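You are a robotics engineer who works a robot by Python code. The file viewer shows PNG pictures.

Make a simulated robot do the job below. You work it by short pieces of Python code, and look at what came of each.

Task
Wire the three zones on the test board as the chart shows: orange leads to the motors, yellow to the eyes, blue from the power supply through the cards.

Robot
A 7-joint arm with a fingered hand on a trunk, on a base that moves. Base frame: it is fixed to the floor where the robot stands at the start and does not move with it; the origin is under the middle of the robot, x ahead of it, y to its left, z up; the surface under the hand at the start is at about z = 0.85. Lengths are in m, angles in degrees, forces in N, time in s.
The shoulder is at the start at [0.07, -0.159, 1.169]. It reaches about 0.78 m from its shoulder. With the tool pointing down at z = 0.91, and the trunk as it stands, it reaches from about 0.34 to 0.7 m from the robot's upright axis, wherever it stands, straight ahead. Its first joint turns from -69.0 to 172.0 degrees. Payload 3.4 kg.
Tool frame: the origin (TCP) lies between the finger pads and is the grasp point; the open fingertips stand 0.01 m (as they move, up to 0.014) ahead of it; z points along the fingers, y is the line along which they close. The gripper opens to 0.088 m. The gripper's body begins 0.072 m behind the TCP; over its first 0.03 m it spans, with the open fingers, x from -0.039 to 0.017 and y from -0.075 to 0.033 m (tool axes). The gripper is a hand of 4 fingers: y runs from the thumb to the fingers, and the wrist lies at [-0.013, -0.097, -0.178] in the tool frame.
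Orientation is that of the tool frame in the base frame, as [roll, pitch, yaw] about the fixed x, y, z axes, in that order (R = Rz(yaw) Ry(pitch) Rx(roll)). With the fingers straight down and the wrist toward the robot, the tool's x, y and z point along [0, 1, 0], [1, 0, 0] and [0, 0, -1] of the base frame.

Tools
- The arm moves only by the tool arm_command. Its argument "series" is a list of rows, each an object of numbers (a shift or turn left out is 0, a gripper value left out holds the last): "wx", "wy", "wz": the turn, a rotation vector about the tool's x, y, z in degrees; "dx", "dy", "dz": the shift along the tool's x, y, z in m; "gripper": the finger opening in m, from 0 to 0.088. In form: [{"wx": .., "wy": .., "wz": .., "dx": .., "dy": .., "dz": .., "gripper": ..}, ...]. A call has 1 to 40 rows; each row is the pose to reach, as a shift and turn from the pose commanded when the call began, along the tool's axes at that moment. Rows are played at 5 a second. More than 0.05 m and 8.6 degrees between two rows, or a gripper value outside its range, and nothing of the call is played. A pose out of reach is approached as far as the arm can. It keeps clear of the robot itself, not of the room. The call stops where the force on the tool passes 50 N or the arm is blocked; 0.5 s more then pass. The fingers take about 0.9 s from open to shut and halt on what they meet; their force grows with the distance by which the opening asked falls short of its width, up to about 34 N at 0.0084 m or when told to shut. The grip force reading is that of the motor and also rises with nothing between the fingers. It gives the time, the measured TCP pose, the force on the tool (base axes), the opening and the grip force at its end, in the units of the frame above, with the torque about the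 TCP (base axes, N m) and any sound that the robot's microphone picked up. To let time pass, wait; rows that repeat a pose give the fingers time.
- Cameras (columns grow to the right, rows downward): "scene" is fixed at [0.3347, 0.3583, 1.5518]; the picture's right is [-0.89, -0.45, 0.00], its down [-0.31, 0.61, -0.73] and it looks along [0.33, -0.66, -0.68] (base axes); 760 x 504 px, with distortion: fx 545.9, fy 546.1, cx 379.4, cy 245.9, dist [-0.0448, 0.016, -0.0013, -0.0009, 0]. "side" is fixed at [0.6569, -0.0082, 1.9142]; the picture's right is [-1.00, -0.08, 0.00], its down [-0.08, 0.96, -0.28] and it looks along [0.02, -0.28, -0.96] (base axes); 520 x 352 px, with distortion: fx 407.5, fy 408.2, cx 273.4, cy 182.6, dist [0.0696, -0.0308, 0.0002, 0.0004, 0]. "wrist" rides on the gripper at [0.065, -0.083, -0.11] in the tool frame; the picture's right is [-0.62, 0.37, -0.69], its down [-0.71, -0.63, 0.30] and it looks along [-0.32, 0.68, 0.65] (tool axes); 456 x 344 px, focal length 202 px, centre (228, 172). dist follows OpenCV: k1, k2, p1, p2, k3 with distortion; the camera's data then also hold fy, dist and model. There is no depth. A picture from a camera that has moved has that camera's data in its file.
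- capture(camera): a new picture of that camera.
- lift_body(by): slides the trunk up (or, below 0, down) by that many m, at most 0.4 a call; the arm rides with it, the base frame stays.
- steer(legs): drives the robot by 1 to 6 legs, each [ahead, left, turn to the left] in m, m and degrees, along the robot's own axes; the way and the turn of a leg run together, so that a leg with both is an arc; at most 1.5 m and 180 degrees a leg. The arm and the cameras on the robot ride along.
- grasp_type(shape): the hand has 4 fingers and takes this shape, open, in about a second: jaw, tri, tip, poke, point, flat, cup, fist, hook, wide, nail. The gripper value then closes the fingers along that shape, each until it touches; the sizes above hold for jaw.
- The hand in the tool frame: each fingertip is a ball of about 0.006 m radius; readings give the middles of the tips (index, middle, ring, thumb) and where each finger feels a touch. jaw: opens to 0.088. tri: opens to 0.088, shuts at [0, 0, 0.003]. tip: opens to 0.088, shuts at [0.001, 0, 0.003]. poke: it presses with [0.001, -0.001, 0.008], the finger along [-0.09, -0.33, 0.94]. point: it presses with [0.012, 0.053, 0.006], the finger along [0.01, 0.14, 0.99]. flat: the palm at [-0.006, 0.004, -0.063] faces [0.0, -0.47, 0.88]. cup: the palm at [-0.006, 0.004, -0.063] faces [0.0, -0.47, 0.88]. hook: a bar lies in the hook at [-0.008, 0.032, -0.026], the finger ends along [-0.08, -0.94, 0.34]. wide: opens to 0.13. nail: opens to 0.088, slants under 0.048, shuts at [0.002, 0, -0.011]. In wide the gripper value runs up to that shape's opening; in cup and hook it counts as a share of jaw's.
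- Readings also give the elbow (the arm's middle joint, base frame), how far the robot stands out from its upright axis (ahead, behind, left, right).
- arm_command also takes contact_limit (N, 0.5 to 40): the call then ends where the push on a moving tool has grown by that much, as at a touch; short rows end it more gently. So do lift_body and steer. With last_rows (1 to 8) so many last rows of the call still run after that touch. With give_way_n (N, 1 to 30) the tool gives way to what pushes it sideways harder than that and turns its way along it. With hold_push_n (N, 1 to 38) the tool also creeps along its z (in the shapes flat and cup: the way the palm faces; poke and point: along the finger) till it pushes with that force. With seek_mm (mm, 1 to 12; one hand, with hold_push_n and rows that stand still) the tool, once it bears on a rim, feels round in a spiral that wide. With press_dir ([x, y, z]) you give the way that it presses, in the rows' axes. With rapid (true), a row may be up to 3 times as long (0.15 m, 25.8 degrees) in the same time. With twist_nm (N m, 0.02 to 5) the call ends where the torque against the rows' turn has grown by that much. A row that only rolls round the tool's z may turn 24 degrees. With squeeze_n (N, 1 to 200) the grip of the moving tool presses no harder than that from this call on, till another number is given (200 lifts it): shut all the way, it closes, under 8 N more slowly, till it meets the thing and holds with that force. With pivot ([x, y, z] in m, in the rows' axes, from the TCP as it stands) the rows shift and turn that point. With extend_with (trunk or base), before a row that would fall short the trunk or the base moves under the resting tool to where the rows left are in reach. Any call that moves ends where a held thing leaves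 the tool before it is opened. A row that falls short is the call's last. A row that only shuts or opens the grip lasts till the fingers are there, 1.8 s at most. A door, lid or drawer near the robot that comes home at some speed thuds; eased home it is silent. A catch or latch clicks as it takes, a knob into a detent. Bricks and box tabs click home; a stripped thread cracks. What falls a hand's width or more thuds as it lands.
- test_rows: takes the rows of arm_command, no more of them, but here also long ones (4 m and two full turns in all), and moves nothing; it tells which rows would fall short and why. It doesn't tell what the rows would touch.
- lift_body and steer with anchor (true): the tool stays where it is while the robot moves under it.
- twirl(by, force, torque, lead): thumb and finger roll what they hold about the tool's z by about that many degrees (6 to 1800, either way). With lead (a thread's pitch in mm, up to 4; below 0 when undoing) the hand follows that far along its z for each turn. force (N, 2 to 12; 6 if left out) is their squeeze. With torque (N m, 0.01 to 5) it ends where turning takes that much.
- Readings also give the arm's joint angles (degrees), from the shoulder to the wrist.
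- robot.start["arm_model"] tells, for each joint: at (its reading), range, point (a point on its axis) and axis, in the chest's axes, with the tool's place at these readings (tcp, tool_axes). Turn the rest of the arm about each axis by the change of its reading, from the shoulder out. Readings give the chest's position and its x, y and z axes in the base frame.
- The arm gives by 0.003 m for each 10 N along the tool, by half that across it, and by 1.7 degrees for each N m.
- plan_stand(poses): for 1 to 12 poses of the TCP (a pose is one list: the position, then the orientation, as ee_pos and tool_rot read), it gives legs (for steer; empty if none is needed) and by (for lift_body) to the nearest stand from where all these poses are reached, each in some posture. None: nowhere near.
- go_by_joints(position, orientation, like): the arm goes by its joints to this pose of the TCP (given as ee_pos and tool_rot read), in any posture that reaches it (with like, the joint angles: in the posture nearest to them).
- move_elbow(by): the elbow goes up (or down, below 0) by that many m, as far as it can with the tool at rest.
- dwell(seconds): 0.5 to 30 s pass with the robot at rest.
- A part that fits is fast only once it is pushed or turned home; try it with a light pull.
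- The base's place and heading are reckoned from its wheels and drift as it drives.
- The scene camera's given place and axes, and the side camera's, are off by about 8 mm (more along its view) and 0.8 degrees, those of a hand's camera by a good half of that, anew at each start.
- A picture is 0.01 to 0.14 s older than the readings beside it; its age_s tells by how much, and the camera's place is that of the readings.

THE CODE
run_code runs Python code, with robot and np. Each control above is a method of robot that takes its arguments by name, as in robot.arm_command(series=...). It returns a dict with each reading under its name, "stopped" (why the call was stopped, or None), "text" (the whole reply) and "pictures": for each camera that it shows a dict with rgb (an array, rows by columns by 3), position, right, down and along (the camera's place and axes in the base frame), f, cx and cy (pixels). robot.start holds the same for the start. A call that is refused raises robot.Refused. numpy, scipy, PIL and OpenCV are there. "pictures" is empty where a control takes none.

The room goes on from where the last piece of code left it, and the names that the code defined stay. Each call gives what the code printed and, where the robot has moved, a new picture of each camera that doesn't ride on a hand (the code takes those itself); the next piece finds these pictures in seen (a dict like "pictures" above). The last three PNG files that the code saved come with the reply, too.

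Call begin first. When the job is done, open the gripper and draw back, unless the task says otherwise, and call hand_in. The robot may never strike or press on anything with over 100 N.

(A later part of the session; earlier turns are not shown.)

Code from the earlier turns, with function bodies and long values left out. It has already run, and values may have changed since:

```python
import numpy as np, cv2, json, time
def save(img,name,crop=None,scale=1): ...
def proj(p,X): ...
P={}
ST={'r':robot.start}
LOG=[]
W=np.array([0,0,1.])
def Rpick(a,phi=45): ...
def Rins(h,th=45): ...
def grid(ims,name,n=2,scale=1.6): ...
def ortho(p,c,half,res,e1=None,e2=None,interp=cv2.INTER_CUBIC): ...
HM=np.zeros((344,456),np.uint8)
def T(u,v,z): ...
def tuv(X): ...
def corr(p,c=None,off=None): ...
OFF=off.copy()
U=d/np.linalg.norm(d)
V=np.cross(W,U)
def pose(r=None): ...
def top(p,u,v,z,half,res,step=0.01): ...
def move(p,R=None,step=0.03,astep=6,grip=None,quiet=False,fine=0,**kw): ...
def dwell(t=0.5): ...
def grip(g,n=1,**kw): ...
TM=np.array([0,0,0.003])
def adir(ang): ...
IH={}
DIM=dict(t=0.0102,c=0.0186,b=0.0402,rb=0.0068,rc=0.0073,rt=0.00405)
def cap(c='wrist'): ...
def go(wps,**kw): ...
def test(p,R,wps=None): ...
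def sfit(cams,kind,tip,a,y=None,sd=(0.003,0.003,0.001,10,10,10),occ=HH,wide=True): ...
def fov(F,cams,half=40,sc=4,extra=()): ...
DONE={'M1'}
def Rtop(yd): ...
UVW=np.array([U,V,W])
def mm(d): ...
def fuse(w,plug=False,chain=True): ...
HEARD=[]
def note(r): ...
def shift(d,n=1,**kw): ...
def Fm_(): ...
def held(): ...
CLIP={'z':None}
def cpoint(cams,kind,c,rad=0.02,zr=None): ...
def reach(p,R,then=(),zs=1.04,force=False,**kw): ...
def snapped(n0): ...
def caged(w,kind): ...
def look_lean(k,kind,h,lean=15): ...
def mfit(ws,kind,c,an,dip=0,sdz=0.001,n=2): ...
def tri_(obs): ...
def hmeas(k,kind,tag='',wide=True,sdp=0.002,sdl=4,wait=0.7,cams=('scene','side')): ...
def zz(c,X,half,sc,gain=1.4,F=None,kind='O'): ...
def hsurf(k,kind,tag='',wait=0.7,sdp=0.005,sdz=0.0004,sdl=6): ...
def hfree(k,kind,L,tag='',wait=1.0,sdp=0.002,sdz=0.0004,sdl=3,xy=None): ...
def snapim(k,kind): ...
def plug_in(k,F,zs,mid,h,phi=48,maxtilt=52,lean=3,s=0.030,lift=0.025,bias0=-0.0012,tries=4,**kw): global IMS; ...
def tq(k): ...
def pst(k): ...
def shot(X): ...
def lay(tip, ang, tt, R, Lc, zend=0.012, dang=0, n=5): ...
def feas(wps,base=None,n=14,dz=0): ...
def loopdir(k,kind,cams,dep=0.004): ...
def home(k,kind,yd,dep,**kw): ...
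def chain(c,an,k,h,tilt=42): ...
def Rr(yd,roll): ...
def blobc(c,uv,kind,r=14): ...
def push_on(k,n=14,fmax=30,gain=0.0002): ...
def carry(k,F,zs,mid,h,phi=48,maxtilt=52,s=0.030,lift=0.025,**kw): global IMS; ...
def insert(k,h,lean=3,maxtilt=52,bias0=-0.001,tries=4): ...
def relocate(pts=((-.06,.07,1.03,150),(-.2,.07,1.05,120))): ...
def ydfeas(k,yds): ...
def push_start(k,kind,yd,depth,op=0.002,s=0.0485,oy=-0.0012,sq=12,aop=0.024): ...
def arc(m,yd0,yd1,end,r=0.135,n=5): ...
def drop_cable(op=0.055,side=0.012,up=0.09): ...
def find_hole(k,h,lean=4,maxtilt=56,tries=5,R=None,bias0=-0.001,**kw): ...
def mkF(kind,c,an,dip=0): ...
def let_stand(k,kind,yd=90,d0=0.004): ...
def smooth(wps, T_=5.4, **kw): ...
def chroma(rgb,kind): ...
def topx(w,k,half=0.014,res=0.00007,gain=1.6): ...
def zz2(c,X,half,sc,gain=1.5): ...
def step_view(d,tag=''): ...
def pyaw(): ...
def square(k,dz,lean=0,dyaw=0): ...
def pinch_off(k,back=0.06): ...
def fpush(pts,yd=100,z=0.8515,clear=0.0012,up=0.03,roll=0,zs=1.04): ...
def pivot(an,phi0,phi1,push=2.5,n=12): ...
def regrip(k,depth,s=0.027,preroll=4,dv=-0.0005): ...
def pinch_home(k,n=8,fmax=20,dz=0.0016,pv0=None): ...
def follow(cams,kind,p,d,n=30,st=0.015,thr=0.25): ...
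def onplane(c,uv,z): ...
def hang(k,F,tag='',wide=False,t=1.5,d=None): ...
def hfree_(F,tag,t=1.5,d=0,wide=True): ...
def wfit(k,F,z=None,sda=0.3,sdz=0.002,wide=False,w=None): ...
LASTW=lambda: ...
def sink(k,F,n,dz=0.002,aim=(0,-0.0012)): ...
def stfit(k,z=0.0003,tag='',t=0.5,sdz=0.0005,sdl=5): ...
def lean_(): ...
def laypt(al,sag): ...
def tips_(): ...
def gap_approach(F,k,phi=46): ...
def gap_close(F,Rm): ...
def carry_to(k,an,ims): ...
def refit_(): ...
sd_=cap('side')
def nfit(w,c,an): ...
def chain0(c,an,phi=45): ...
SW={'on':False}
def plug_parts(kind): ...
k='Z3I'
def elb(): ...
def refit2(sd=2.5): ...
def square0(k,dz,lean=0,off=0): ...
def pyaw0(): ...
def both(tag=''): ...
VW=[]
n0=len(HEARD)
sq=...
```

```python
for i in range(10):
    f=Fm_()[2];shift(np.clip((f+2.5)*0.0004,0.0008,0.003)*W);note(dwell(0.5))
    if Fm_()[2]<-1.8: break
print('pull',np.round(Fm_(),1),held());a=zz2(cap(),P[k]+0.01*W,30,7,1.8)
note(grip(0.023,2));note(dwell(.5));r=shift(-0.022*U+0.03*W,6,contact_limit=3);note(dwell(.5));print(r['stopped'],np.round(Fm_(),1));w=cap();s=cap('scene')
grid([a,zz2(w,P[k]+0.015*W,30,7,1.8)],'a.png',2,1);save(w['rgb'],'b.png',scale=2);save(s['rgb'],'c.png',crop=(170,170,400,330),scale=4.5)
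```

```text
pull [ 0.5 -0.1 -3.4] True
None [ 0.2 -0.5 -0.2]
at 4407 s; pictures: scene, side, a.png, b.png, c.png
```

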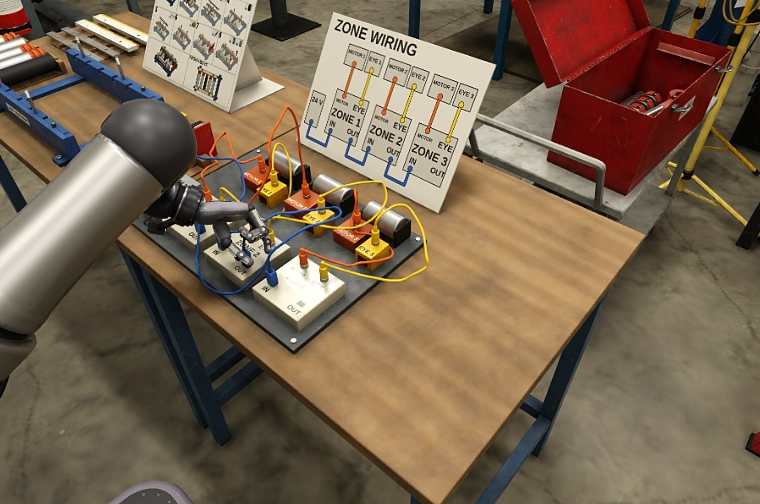

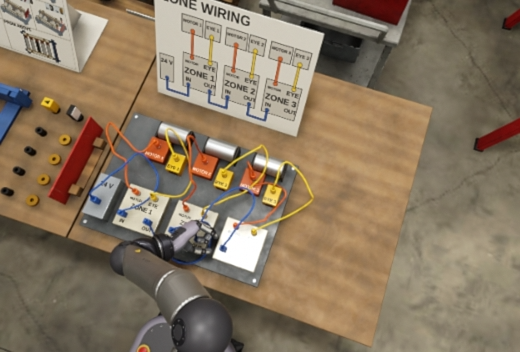

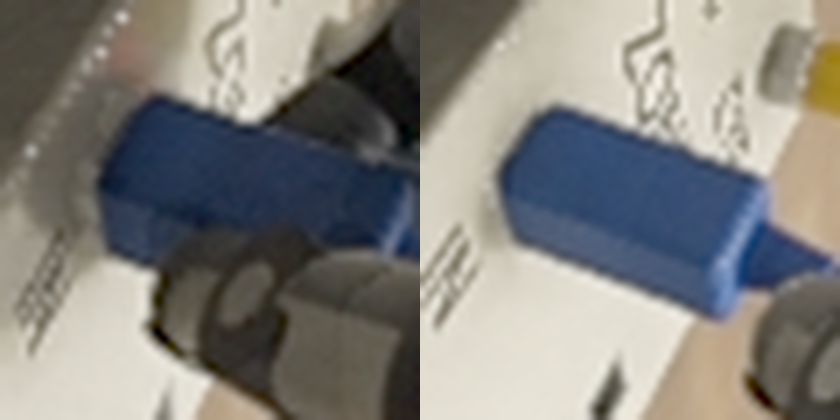

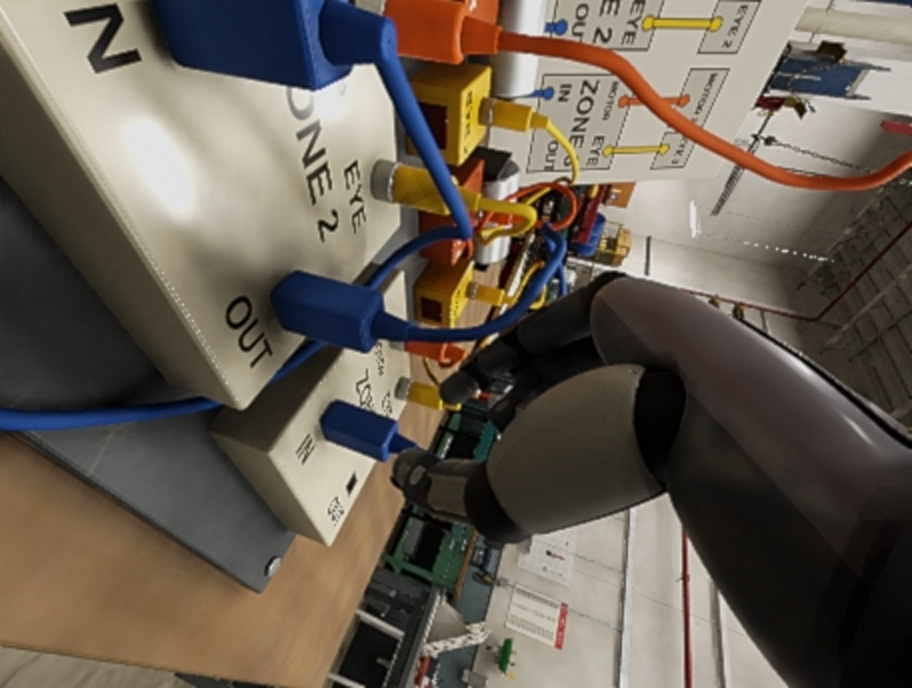

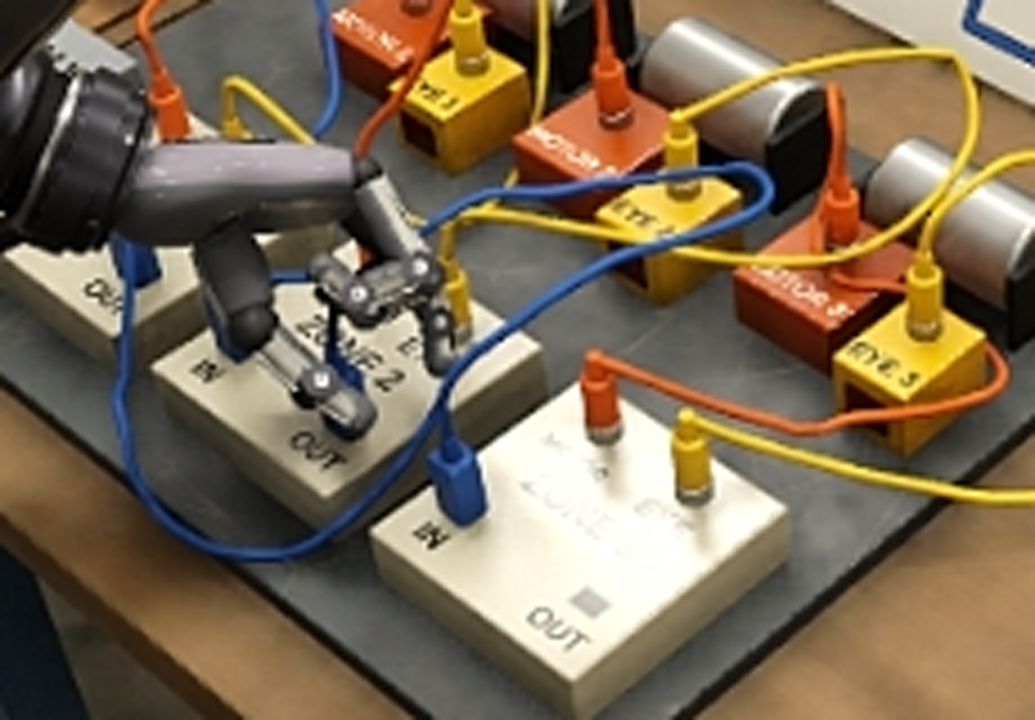

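```python
SW['on']=False
r=shift(0.04*W-0.03*V,6,contact_limit=2.5);print(r['stopped']);r=shift(0.05*W-0.06*V,6,contact_limit=2.5);print(r['stopped'],ST['r'].get('touch'))
go([(T(-.10,-.09,1.06),Rpick(adir(180),-10)),(T(-.02,-.12,1.06),Rtop(110))],quiet=True);dwell(1)
w=fuse(cap(),chain=False);s=cap('scene');sd_=cap('side');print(sorted(DONE),len(DONE))
save(top(sd_,-.2,.15,.90,(0.32,0.22),0.0005,0.05),'c.png');save(w['rgb'],'b.png',scale=2.2)
print({k_:np.round(tuv(v),4).tolist() for k_,v in P.items()})
```

```text
None
None None
Traceback (most recent call last):
  File "code517", line 3, in <module>
    go([(T(-.10,-.09,1.06),Rpick(adir(180),-10)),(T(-.02,-.12,1.06),Rtop(110))],quiet=True);dwell(1)
    ~~^^^^^^^^^^^^^^^^^^^^^^^^^^^^^^^^^^^^^^^^^^^^^^^^^^^^^^^^^^^^^^^^^^^^^^^^^^^^^^^^^^^^^
  File "code52", line 18, in go
    if not t.startswith('every'): raise Short(t)
                                  ^^^^^^^^^^^^^^
Short: would fall short: row 5, 6, 7, 8 (row 5: joint 4 at its end (1 is at the shoulder); short by 0.007 m and 5.0 degrees; the last pose is in reach with the trunk moved by -0.1 m; with extend_with the robot looks for a place from which the rows are in reach)
at 4413 s; pictures: scene, side
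```

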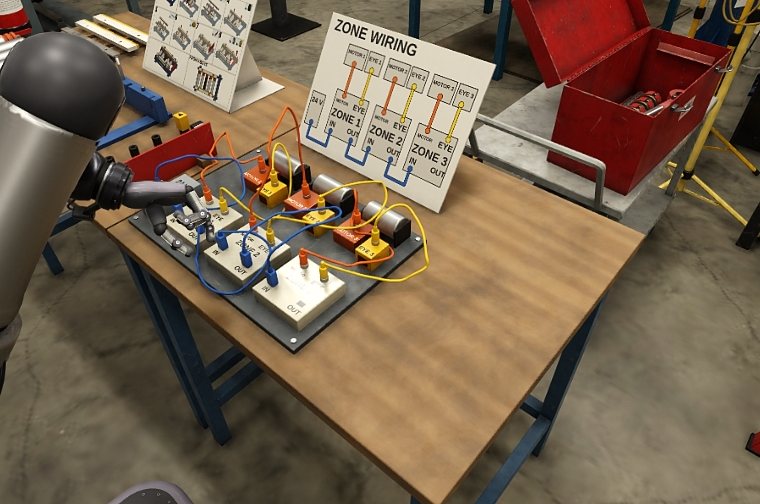

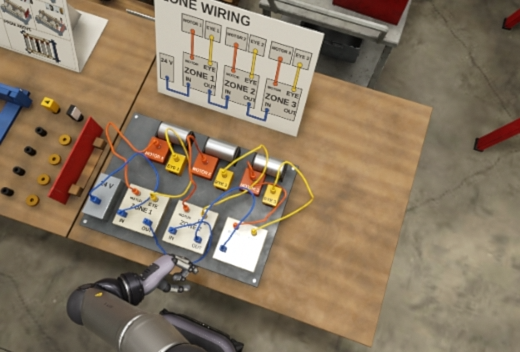

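```python
dwell(1);w=fuse(cap(),chain=False);s=cap('scene');sd_=cap('side');print(sorted(DONE),len(DONE),w['ks'],tuv(w['position']))
save(top(sd_,-.2,.15,.90,(0.32,0.22),0.0005,0.05),'c.png');save(w['rgb'],'b.png',scale=2.2)
print({k_:np.round(tuv(v),4).tolist() for k_,v in P.items()});print(DIM)
```

```text
['E1', 'E2', 'E3', 'M1', 'M2', 'M3', 'PS', 'Z1E', 'Z1I', 'Z1M', 'Z1O', 'Z2E', 'Z2I', 'Z2M', 'Z2O', 'Z3E', 'Z3I', 'Z3M'] 18 [] [-0.2453 -0.1163  1.0559]
{'PS': [-0.436, 0.054, 0.9032], 'Z1M': [-0.3553, 0.1078, 0.8912], 'Z1E': [-0.3068, 0.1078, 0.8915], 'Z1I': [-0.3654, 0.0459, 0.8912], 'Z1O': [-0.2974, 0.046, 0.8912], 'Z2M': [-0.2204, 0.1077, 0.8913], 'Z2E': [-0.1725, 0.1078, 0.8913], 'Z2I': [-0.2305, 0.0459, 0.8912], 'Z2O': [-0.1626, 0.0459, 0.8911], 'M1': [-0.3589, 0.2446, 0.8912], 'E1': [-0.2972, 0.2256, 0.8974], 'M2': [-0.2242, 0.2446, 0.8915], 'E2': [-0.1624, 0.2257, 0.8974], 'M3': [-0.0894, 0.2445, 0.8915], 'E3': [-0.0276, 0.2257, 0.8974], 'sc1': [-0.465, 0.3149, 0.8621], 'sc2': [-0.4635, -0.0001, 0.8637], 'sc3': [0.0, 0.0, 0.8652], 'sc4': [0.0007, 0.3141, 0.8653], 'O1a': [0.0233, 0.0347, 0.83], 'B1a': [0.062, 0.101, 0.8324], 'B2a': [0.0981, 0.0951, 0.8319], 'O2a': [0.1267, 0.0201, 0.8285], 'Y1a': [0.1652, 0.0323, 0.8298], 'B3a': [0.1968, 0.0272, 0.8283], 'O3a': [0.2275, 0.0335, 0.8268], 'Y2a': [0.2577, 0.0344, 0.8272], 'Y3a': [0.2934, 0.0347, 0.8275], 'B1b': [-0.0158, 0.5558, 0.8426], 'O1b': [0.0294, 0.4891, 0.8434], 'B2b': [0.0985, 0.5574, 0.8457], 'O2b': [0.1274, 0.4758, 0.8431], 'Y1b': [0.1658, 0.489, 0.8435], 'B3b': [0.1969, 0.4893, 0.8453], 'O3b': [0.2262, 0.4911, 0.8423], 'Y2b': [0.2576, 0.4891, 0.8449], 'Y3b': [0.292, 0.4885, 0.8464], 'tabFR': [0.3175, 0.6251, 0.8502], 'chartBR': [-0.0261, 0.4185, 0.8374], 'chartTR': [-0.0254, 0.563, 1.1105], 'chartBL':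 [-0.4571, 0.4175, 0.8334], 'Z3M': [-0.0856, 0.1078, 0.8912], 'Z3E': [-0.0375, 0.1078, 0.8912], 'Z3I': [-0.0955, 0.0459, 0.8912], 'Z3O': [-0.0278, 0.0459, 0.891]}
{'t': 0.0102, 'c': 0.0186, 'b': 0.0402, 'rb': 0.0068, 'rc': 0.0073, 'rt': 0.00405}
at 4414 s; pictures: scene, side, c.png, b.png
```

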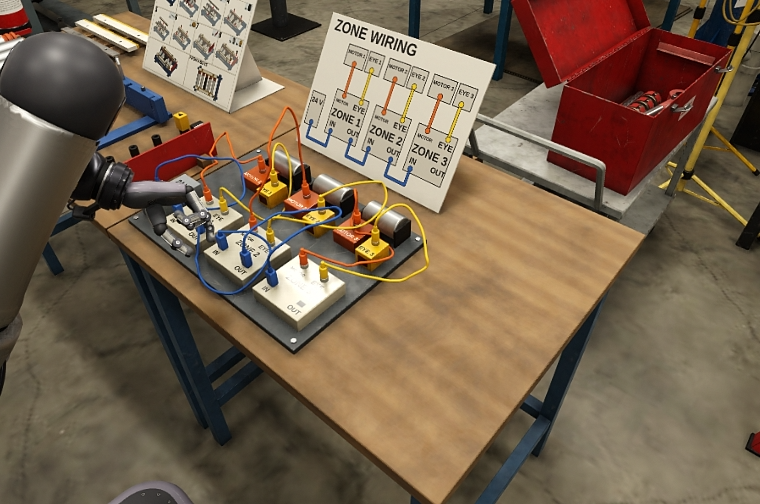

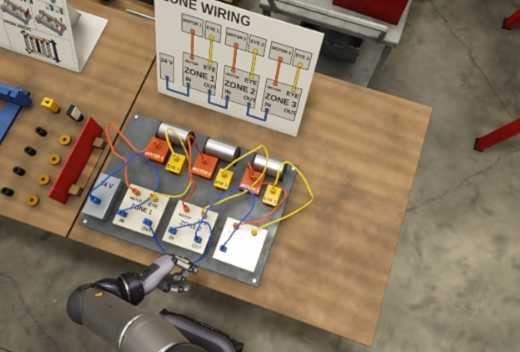

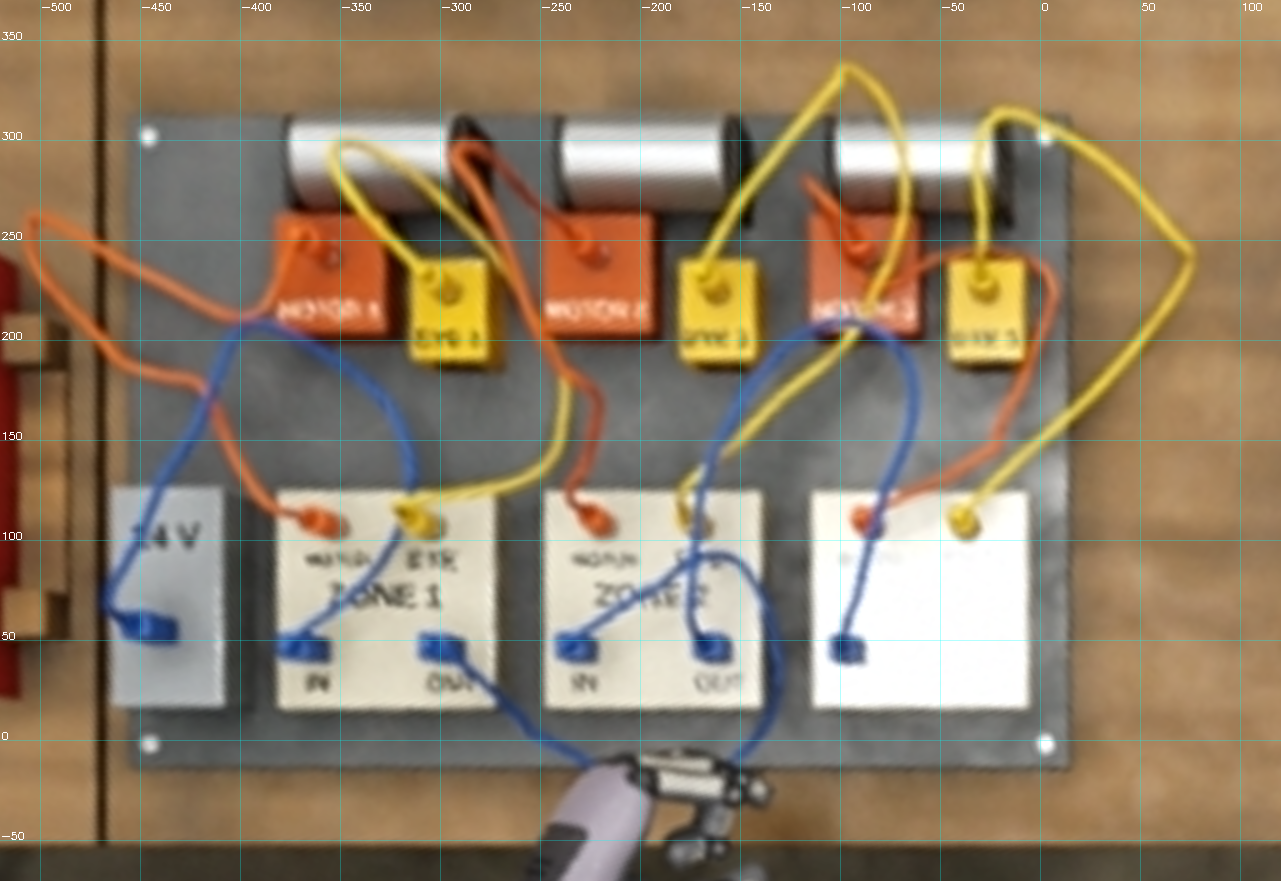

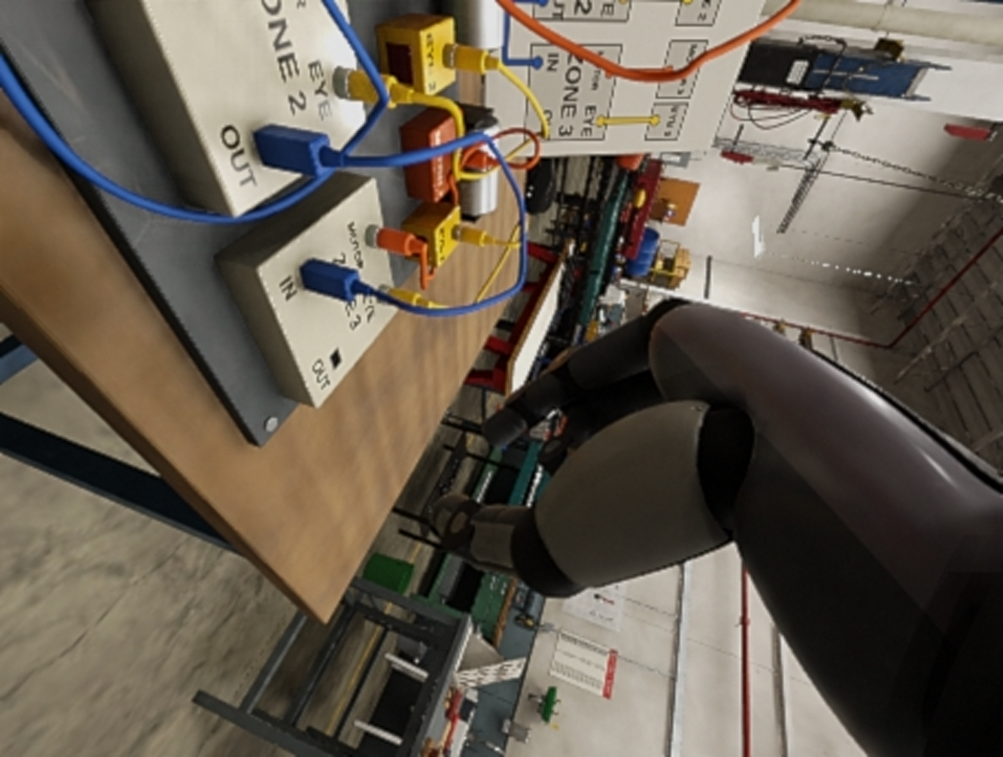

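```python
def upright(c,X,half=0.028,res=0.00022):
    d=c['position']-X;d[2]=0;d/=np.linalg.norm(d);e1=np.cross(W,d)
    im,_=ortho(c,X+0.017*W,(half*0.7,half),res,e1,W,cv2.INTER_LANCZOS4);return (255*(im/255.)**(1/1.3)).astype(np.uint8)
rec=[]
for c_ in LOG[1515:]:
    if c_['cam']=='wrist':
        o=OFF.copy()
        try:
            OFF[:]=c_['off'];rec.append(corr(dict(c_)))
        finally: OFF[:]=o
print(len(rec))
rows=[]
for k_ in('M1','E1','M2','E2','M3','E3'):
    cand=[]
    for c_ in rec:
        d=c_['position']-P[k_];r_=np.linalg.norm(d);el=np.degrees(np.arcsin(d[2]/r_));q=proj(c_,P[k_]+0.015*W)
        if (-d)@c_['along']>0.05 and 15<q[0]<440 and 15<q[1]<330 and not(q[0]>200 and q[1]>135) and el>3: cand.append((r_*1000+el*5,r_,el,c_))
    cand.sort(key=lambda t:t[0]);sel=[]
    for t in cand:
        if all(np.linalg.norm(t[3]['position']-u[3]['position'])>0.03 for u in sel): sel.append(t)
        if len(sel)==3: break
    print(k_,[(round(t[1],2),round(t[2])) for t in sel]);rows.append(np.vstack([upright(t[3],P[k_]) for t in sel]))
save(np.hstack(rows),'a.png',scale=1.35)
```

```text
278
M1 [(np.float64(0.27), 25), (np.float64(0.29), 29), (np.float64(0.31), 34)]
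E1 [(np.float64(0.25), 26), (np.float64(0.26), 27), (np.float64(0.28), 24)]
M2 [(np.float64(0.35), 6), (np.float64(0.33), 12), (np.float64(0.29), 23)]
E2 [(np.float64(0.26), 8), (np.float64(0.31), 5), (np.float64(0.27), 15)]
M3 [(np.float64(0.3), 8), (np.float64(0.34), 8), (np.float64(0.32), 14)]
E3 [(np.float64(0.3), 16), (np.float64(0.31), 16), (np.float64(0.29), 25)]
at 4414 s; pictures: a.png
```

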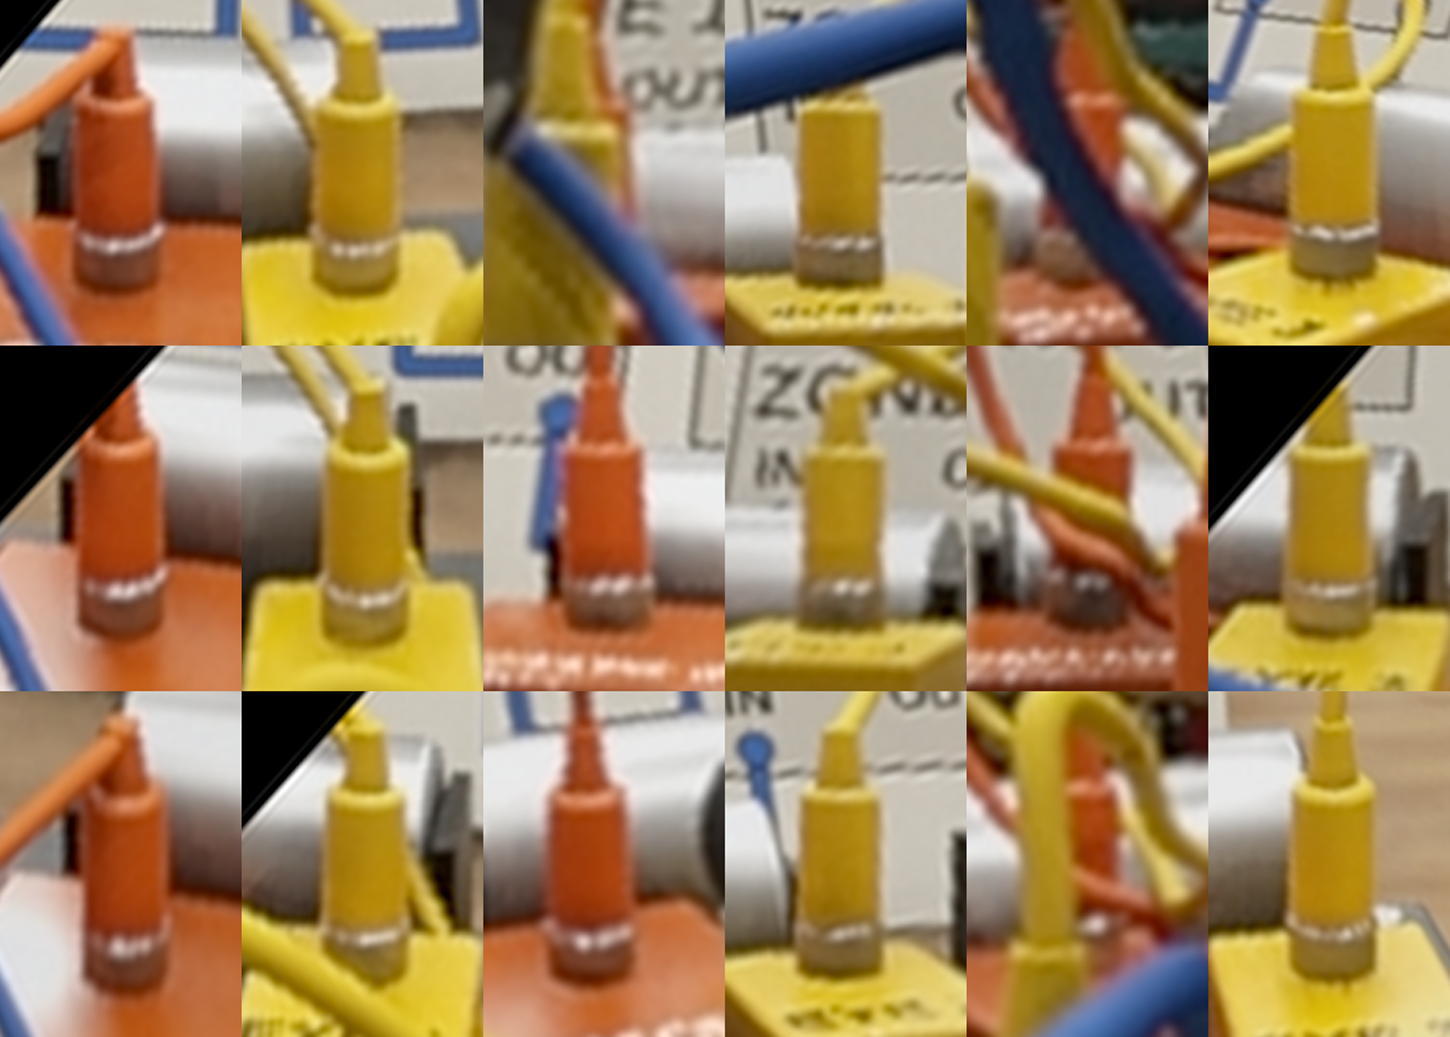

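```python
rows=[]
for k_ in('Z1M','Z1E','Z2M','Z2E','Z3M','Z3E','PS','Z1I'):
    cand=[]
    for c_ in rec:
        d=c_['position']-P[k_];r_=np.linalg.norm(d);el=np.degrees(np.arcsin(d[2]/r_));q=proj(c_,P[k_]+0.015*W)
        if (-d)@c_['along']>0.05 and 15<q[0]<440 and 15<q[1]<330 and not(q[0]>200 and q[1]>135) and el>3: cand.append((r_*1000+el*5,r_,el,c_))
    cand.sort(key=lambda t:t[0]);sel=[]
    for t in cand:
        if all(np.linalg.norm(t[3]['position']-u[3]['position'])>0.03 for u in sel): sel.append(t)
        if len(sel)==3: break
    print(k_,[(round(float(t[1]),2),round(t[2])) for t in sel]);rows.append(np.vstack([upright(t[3],P[k_]) for t in sel]))
save(np.hstack(rows),'a.png',scale=1.05)
for B in((-.19,-.43),(-.19,-.38),(-.12,-.36),(-.05,-.36)):
    print(B,[(yd,round(feas([(P['E3']+0.13*W,Rtop(yd)),(P['E3']+0.03*W,Rtop(yd))],B,16)[0])) for yd in(90,130,170)])
```

```text
Z1M [(0.33, 6), (0.31, 9), (0.16, 46)]
Z1E [(0.28, 10), (0.19, 39), (0.17, 48)]
Z2M [(0.2, 17), (0.22, 29), (0.19, 40)]
Z2E [(0.15, 16), (0.21, 10), (0.19, 14)]
Z3M [(0.21, 14), (0.28, 19), (0.33, 13)]
Z3E [(0.2, 22), (0.24, 22), (0.28, 15)]
PS [(0.26, 9), (0.32, 6), (0.33, 9)]
Z1I [(0.26, 10), (0.29, 10), (0.31, 7)]
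(-0.19, -0.43) [(90, 50), (130, 52), (170, -9)]
(-0.19, -0.38) [(90, 35), (130, 57), (170, 41)]
(-0.12, -0.36) [(90, 50), (130, 58), (170, 46)]
(-0.05, -0.36) [(90, -9), (130, 53), (170, 41)]
at 4414 s; pictures: a.png
```

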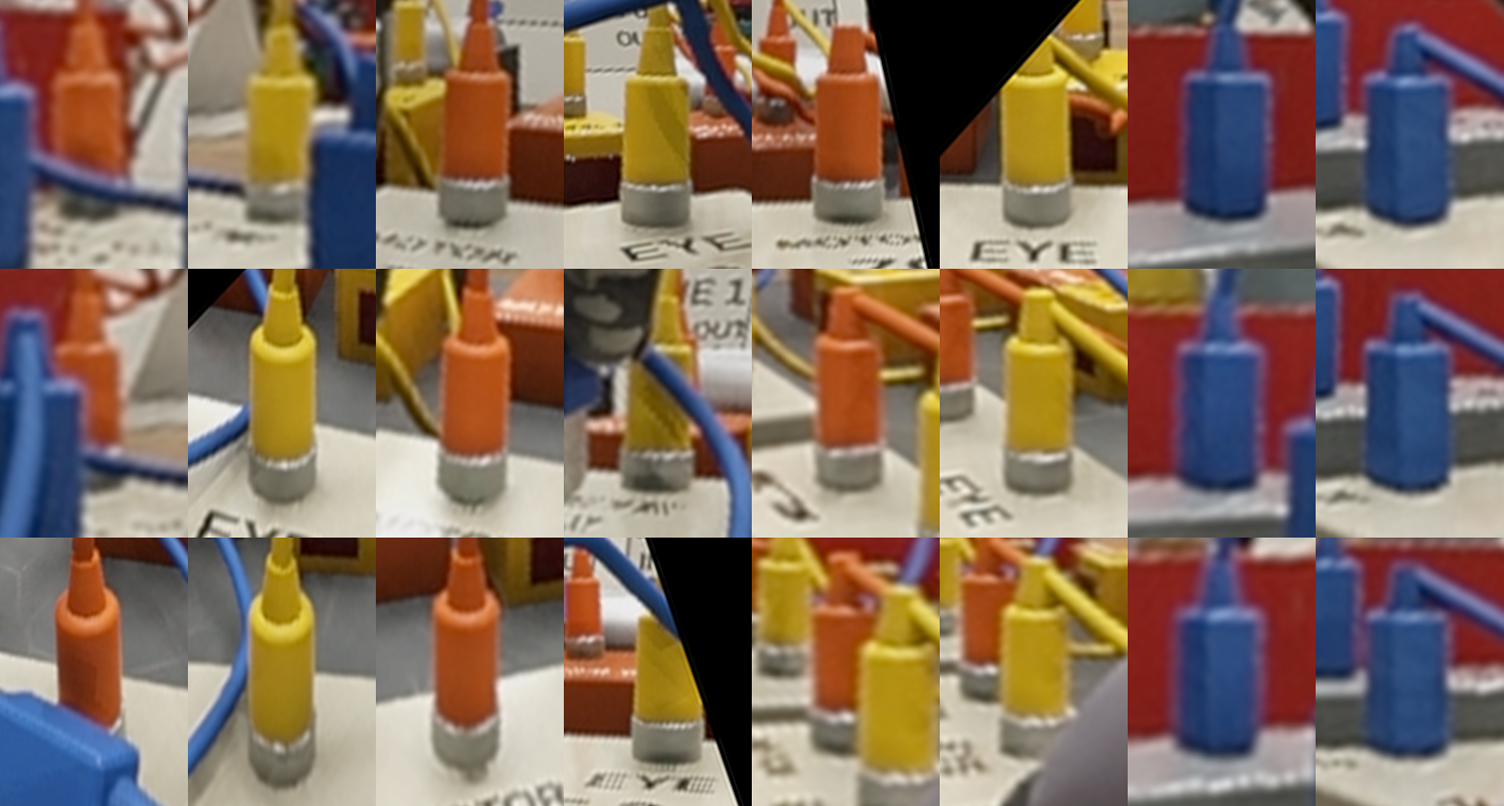

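```python
rows=[]
for k_ in('E3','E2','M3'):
    cand=[]
    for c_ in rec:
        d=c_['position']-P[k_];r_=np.linalg.norm(d);el=np.degrees(np.arcsin(d[2]/r_));q=proj(c_,P[k_]+0.005*W)
        if (-d)@c_['along']>0.05 and 15<q[0]<440 and 15<q[1]<330 and not(q[0]>200 and q[1]>135) and 2<el<36: cand.append((r_*1000+el*4,r_,el,c_))
    cand.sort(key=lambda t:t[0]);sel=[]
    for t in cand:
        if all(np.linalg.norm(t[3]['position']-u[3]['position'])>0.02 for u in sel): sel.append(t)
        if len(sel)==6: break
    print(k_,[(round(float(t[1]),2),round(t[2])) for t in sel]);rows.append(np.hstack([upright(t[3],P[k_]-0.012*W,0.022,0.00012) for t in sel]))
save(np.vstack(rows),'a.png',scale=0.95)
```

```text
E3 [(0.3, 16), (0.31, 16), (0.32, 18), (0.31, 22), (0.32, 24), (0.35, 24)]
E2 [(0.26, 8), (0.26, 13), (0.27, 15), (0.31, 5), (0.32, 8), (0.28, 19)]
M3 [(0.3, 8), (0.31, 12), (0.34, 8), (0.32, 14), (0.32, 18), (0.29, 26)]
at 4414 s; pictures: a.png
```

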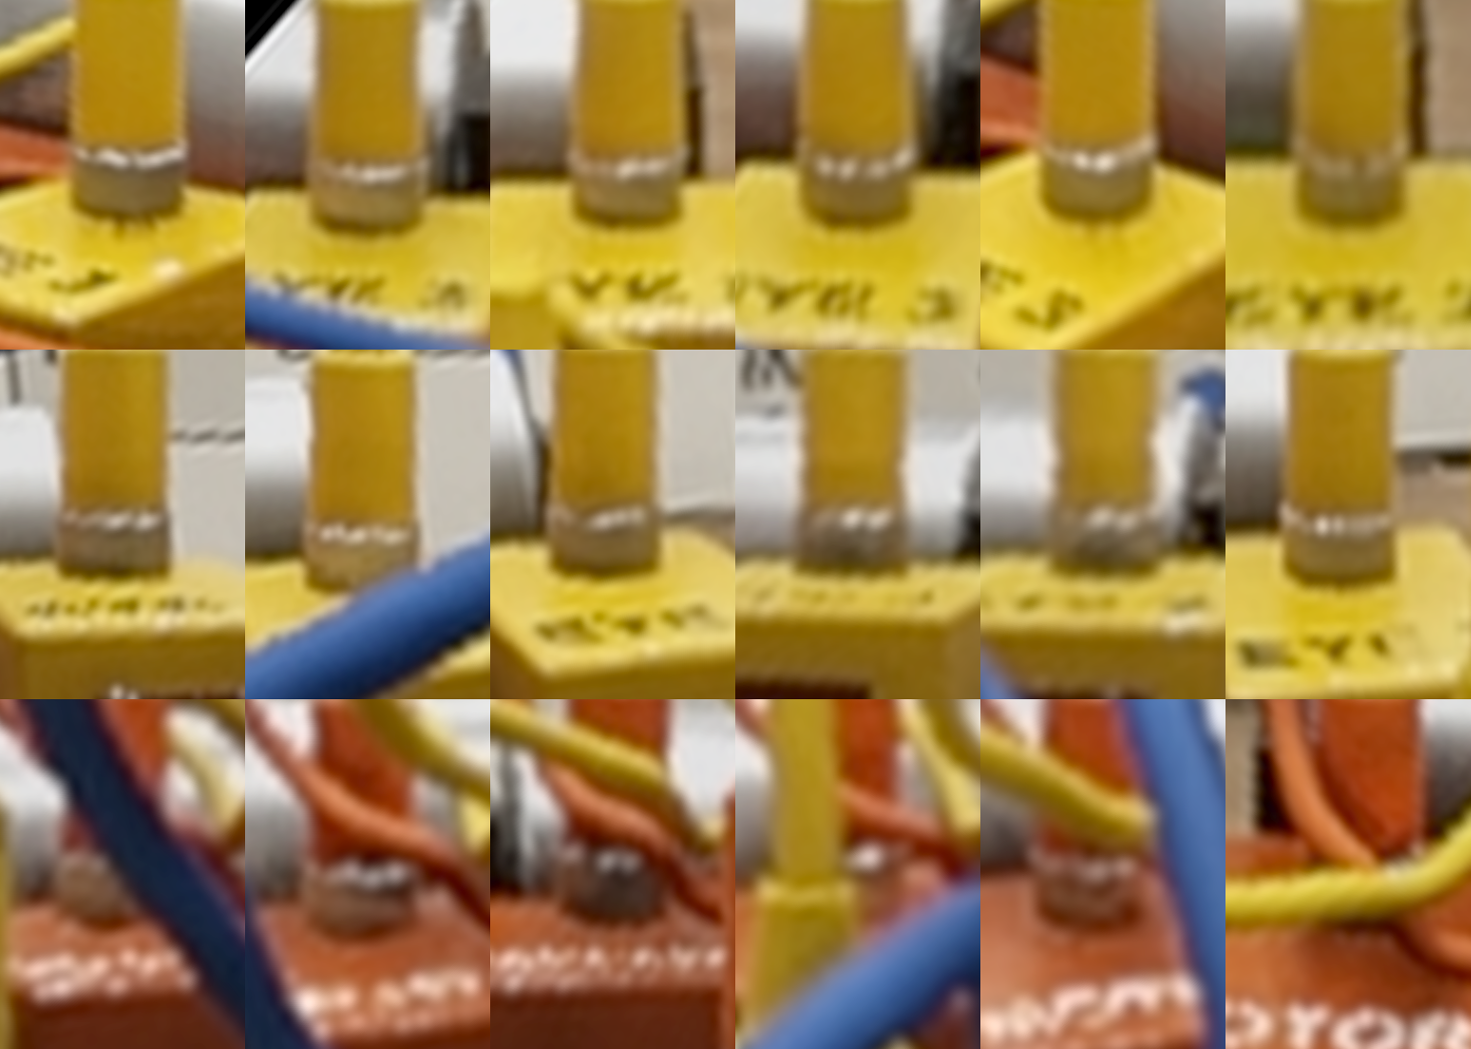

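```python
k='E3'
def e3ch(h,th=45):
    R1=Rins(adir(h),th);g=P[k]+0.021*W-R1@TM
    return [(g-0.12*adir(h)+0.12*W,R1),(g-0.045*adir(h)+0.025*W,R1),(g,R1),(g-0.008*W,R1)]
for B in(None,(-.1,-.40),(-.05,-.36),(0,-.36),(0.05,-.36),(0,-.42)):
    print(B,[round(feas(e3ch(h),B,16)[0]) for h in(120,135,150)])
for c_ in((.075,.245,.89),(.04,.285,.93),(.03,.19,.89),(-.0,.31,.96)):
    try: cpoint([sd_,s],'Y',c_,0.012,zr=(.855,1.0))
    except Exception as e: print('none')
```

```text
None [29, -1, -9]
(-0.1, -0.4) [28, 18, -1]
(-0.05, -0.36) [33, 3, 19]
(0, -0.36) [32, 38, 14]
(0.05, -0.36) [32, 40, 20]
(0, -0.42) [25, -1, -1]
cable at [0.0685 0.2443 0.9214] ang 80 slope -80 spread [ 2.   6.  24.6] max 1.03
cable at [0.0386 0.2834 0.8957] ang 52 slope -79 spread [ 1.4  8.1 24.8] max 1.05
cable at [0.0321 0.1862 0.8762] ang 53 slope -24 spread [1.2 3.7 8. ] max 1.06
cable at [-0.0054  0.3029  0.9299] ang 57 slope -67 spread [1.  4.3 8.8] max 0.94
at 4414 s; pictures: none, as the robot has not moved
```

```python
ch=e3ch(120);pre=[(T(-.06,-.03,1.05),Rpick(adir(180),-20)),(T(.03,.03,1.06),Rtop(120)),(T(.05,.08,1.05),Rpick(adir(-100),-15))]
t=test(None,None,pre+ch);print(t)
if t.startswith('every'):
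    go(pre+ch[:1],quiet=True)
else:
    go(pre[:1],quiet=True);reach(*ch[0],ch[1:],zs=1.14,force=True)
print(ST['r']['joint angles'],elb(),test(None,None,ch[1:]))
r=move(*ch[1],step=0.01,contact_limit=2);note(dwell(.5));w=fuse(cap(),chain=False);print(w['ks'],ST['r'].get('touch'));save(w['rgb'],'b.png',scale=2.2);save(upright(w,P[k]-0.005*W,0.03,0.0001),'a.png')
```

```text
every row is in reach
[104.3, 60.7, 74.6, 77.4, -29.4, -68.6, -135.2] [ 0.2066 -0.2227  1.1788] every row is in reach
e 4.4mm 0.3deg t 4425.6 uvz [-0.0057  0.1878  0.9483] Fuvw [-0.1  0.4  0.4] w 0.026 gf 0.2 q [  90   43   75   56  -24  -65 -147]   {}
[] None
at 4426 s; pictures: scene, side, b.png, a.png
```

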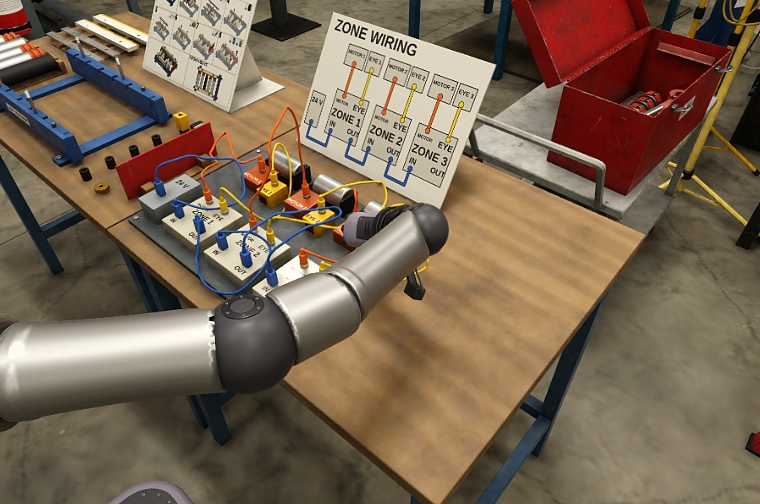

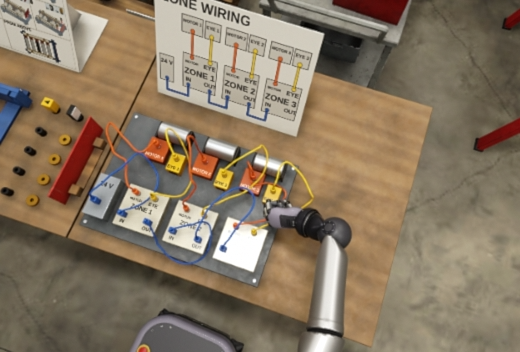

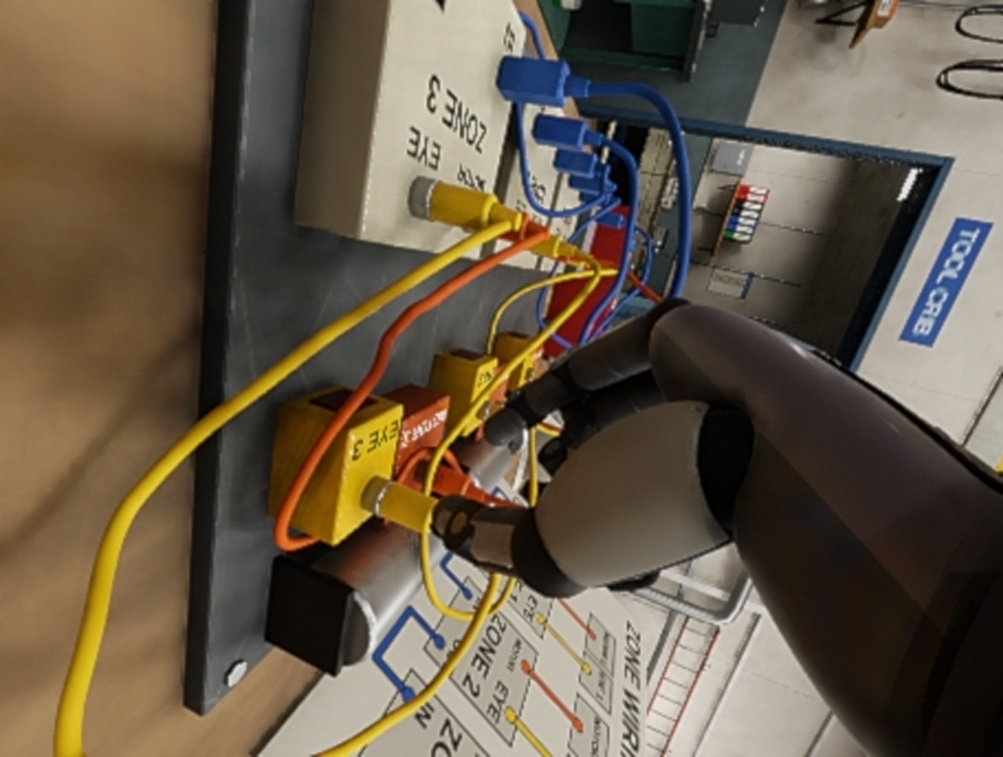

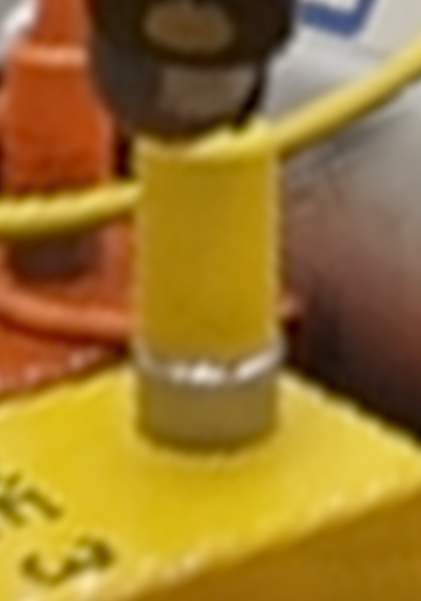

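```python
def rfit(k,w,d0=0.0095):
    CLIP['z']=P[k][2]
    try: G=sfit([w],'Y',P[k]-d0*W,-W,U,sd=(.002,.002,.002,.3,.3,1),occ=HM,wide=True)
    finally: CLIP['z']=None
    print('fit tip',mm(G['tip']-P[k]),'sc %.0f'%G['sc']);return G
G=rfit(k,w);R1=ch[2][1];X=w['tool'][0]+w['tool'][1]@TM
d=P[k]+0.021*W-0.018*adir(120)-X;shift(d,5,contact_limit=2);note(dwell(.5));w=fuse(cap(),chain=False);G=rfit(k,w);X=w['tool'][0]+w['tool'][1]@TM;print(mm(X-P[k]),ST['r'].get('touch'),np.round(Fm_(),1))
grid([cv2.resize(upright(w,P[k]-0.005*W,0.03,0.0001),(420,600)),cv2.resize(fov(G,[w],45,6),(600,600))[:,90:510]],'a.png',2,1)
```

```text
fit tip [  0.9  -0.8 -11.4] sc 78
fit tip [  0.4   0.4 -10.9] sc 64
[ 10.5 -14.1  21.6] None [-0.2 -0.1  0.1]
at 4428 s; pictures: scene, side, a.png
```

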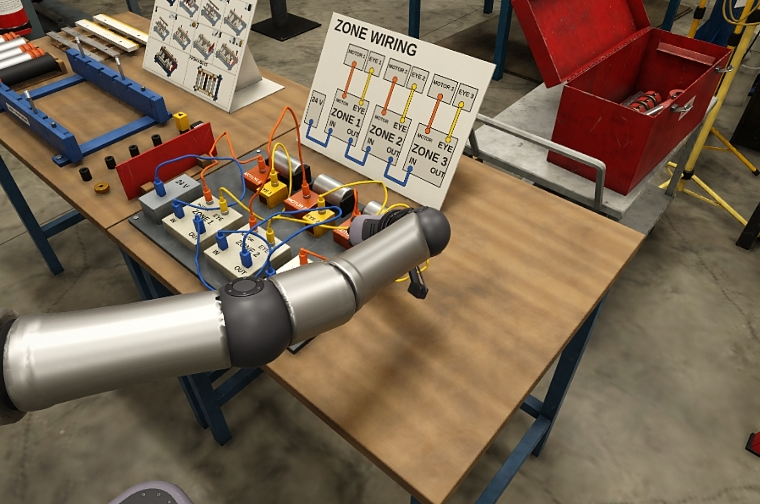

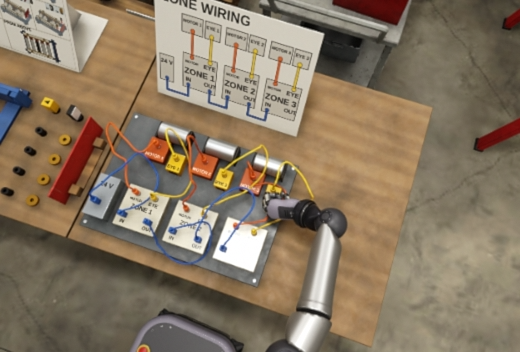

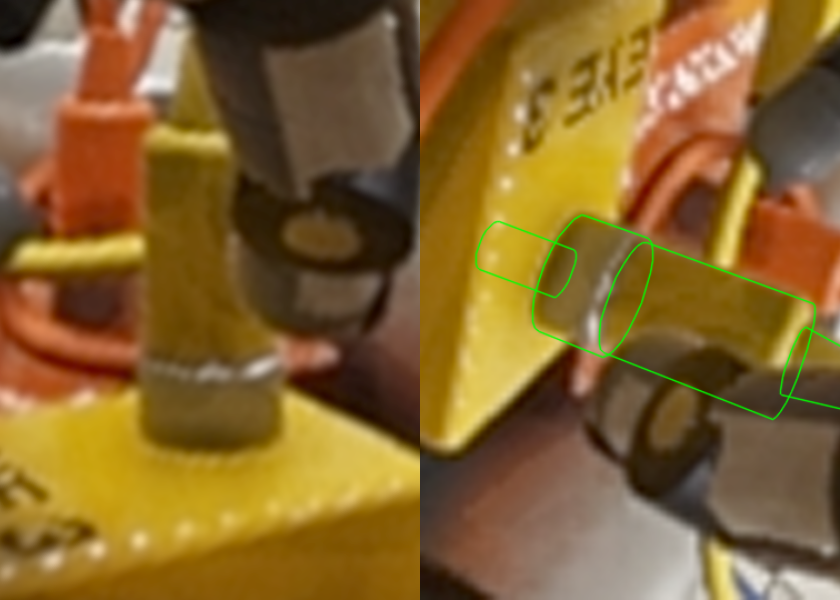

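```python
pc=G['tip']*[1,1,0]+(P[k][2]+0.021)*W;d=pc-X;shift(d,5,contact_limit=2);note(dwell(.5));w=fuse(cap(),chain=False);G=rfit(k,w);X=w['tool'][0]+w['tool'][1]@TM;d=G['tip']*[1,1,0]+(P[k][2]+0.021)*W-X;print(mm(d),ST['r'].get('touch'))
shift(d*0.8,1);note(grip(0.0,3,squeeze_n=6));note(dwell(.5));print(ST['r'].get('touch'),np.round(Fm_(),1),tips_())
def cropE():
    w=fuse(cap(),chain=False);return upright(w,P[k]-0.012*W,0.02,0.0001)
ims=[cropE()];n0=len(HEARD);sq=6
if held():
  for i in range(8):
    f=Fm_();want=float(np.clip(round(f[2]*1.1+6),8,20))
    if want>sq+1.5: sq=want;grip(0.0,1,squeeze_n=sq)
    shift(np.clip(UVW.T@(f*[1,1,0])*0.00012,-.0004,.0004)-0.0015*W);note(dwell(.5));print(np.round(Fm_(),1),'z %.1f'%((pose()[0]-P[k])[2]*1e3),tips_(),held())
    if i%2: ims.append(cropE())
    if not held() or Fm_()[2]>13 or abs(tips_()[0][0]-tips_()[1][0])>6: break
  ims.append(cropE())
grid(ims,'a.png',len(ims),1)
```

```text
fit tip [ 0.1 -1.  -9.2] sc 117
[-0.1 -0.4 -0.4] None
[[0.0012, 0.0069, 0.0032], None, None, [-0.0001, -0.0069, 0.0012]] [ 0.6 -0.1  0.2] [[-0.5, 11.5, 2.5], [0.1, -11.0, 1.6]]
[-0.3  0.2  1.9] z 23.2 [[0.4, 11.4, 2.6], [0.1, -11.0, 1.6]] True
[-0.7 -0.3  4.1] z 21.2 [[0.4, 11.4, 2.6], [0.1, -11.0, 1.6]] True
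[ 0.4 -0.1  5.7] z 20.9 [[0.8, 10.9, 3.1], [0.1, -11.0, 1.6]] True
[-0.2  0.   7. ] z 22.0 [[0.8, 10.9, 3.1], [-0.9, -10.9, 2.4]] True
[-0.3  0.4  8.8] z 21.5 [[1.0, 10.9, 3.1], [-0.4, -9.7, 1.7]] True
[ 0.3  0.9 12.3] z 18.9 [[0.5, 10.8, 3.3], [-0.4, -9.7, 1.7]] True
[-0.1  2.1 12.8] z 18.8 [[1.0, 10.5, 3.3], [-0.4, -9.7, 1.7]] True
[-0.3  1.8 15.6] z 18.2 [[-0.3, 10.9, 2.8], [-0.4, -9.7, 1.7]] True
at 4444 s; pictures: scene, side, a.png
```

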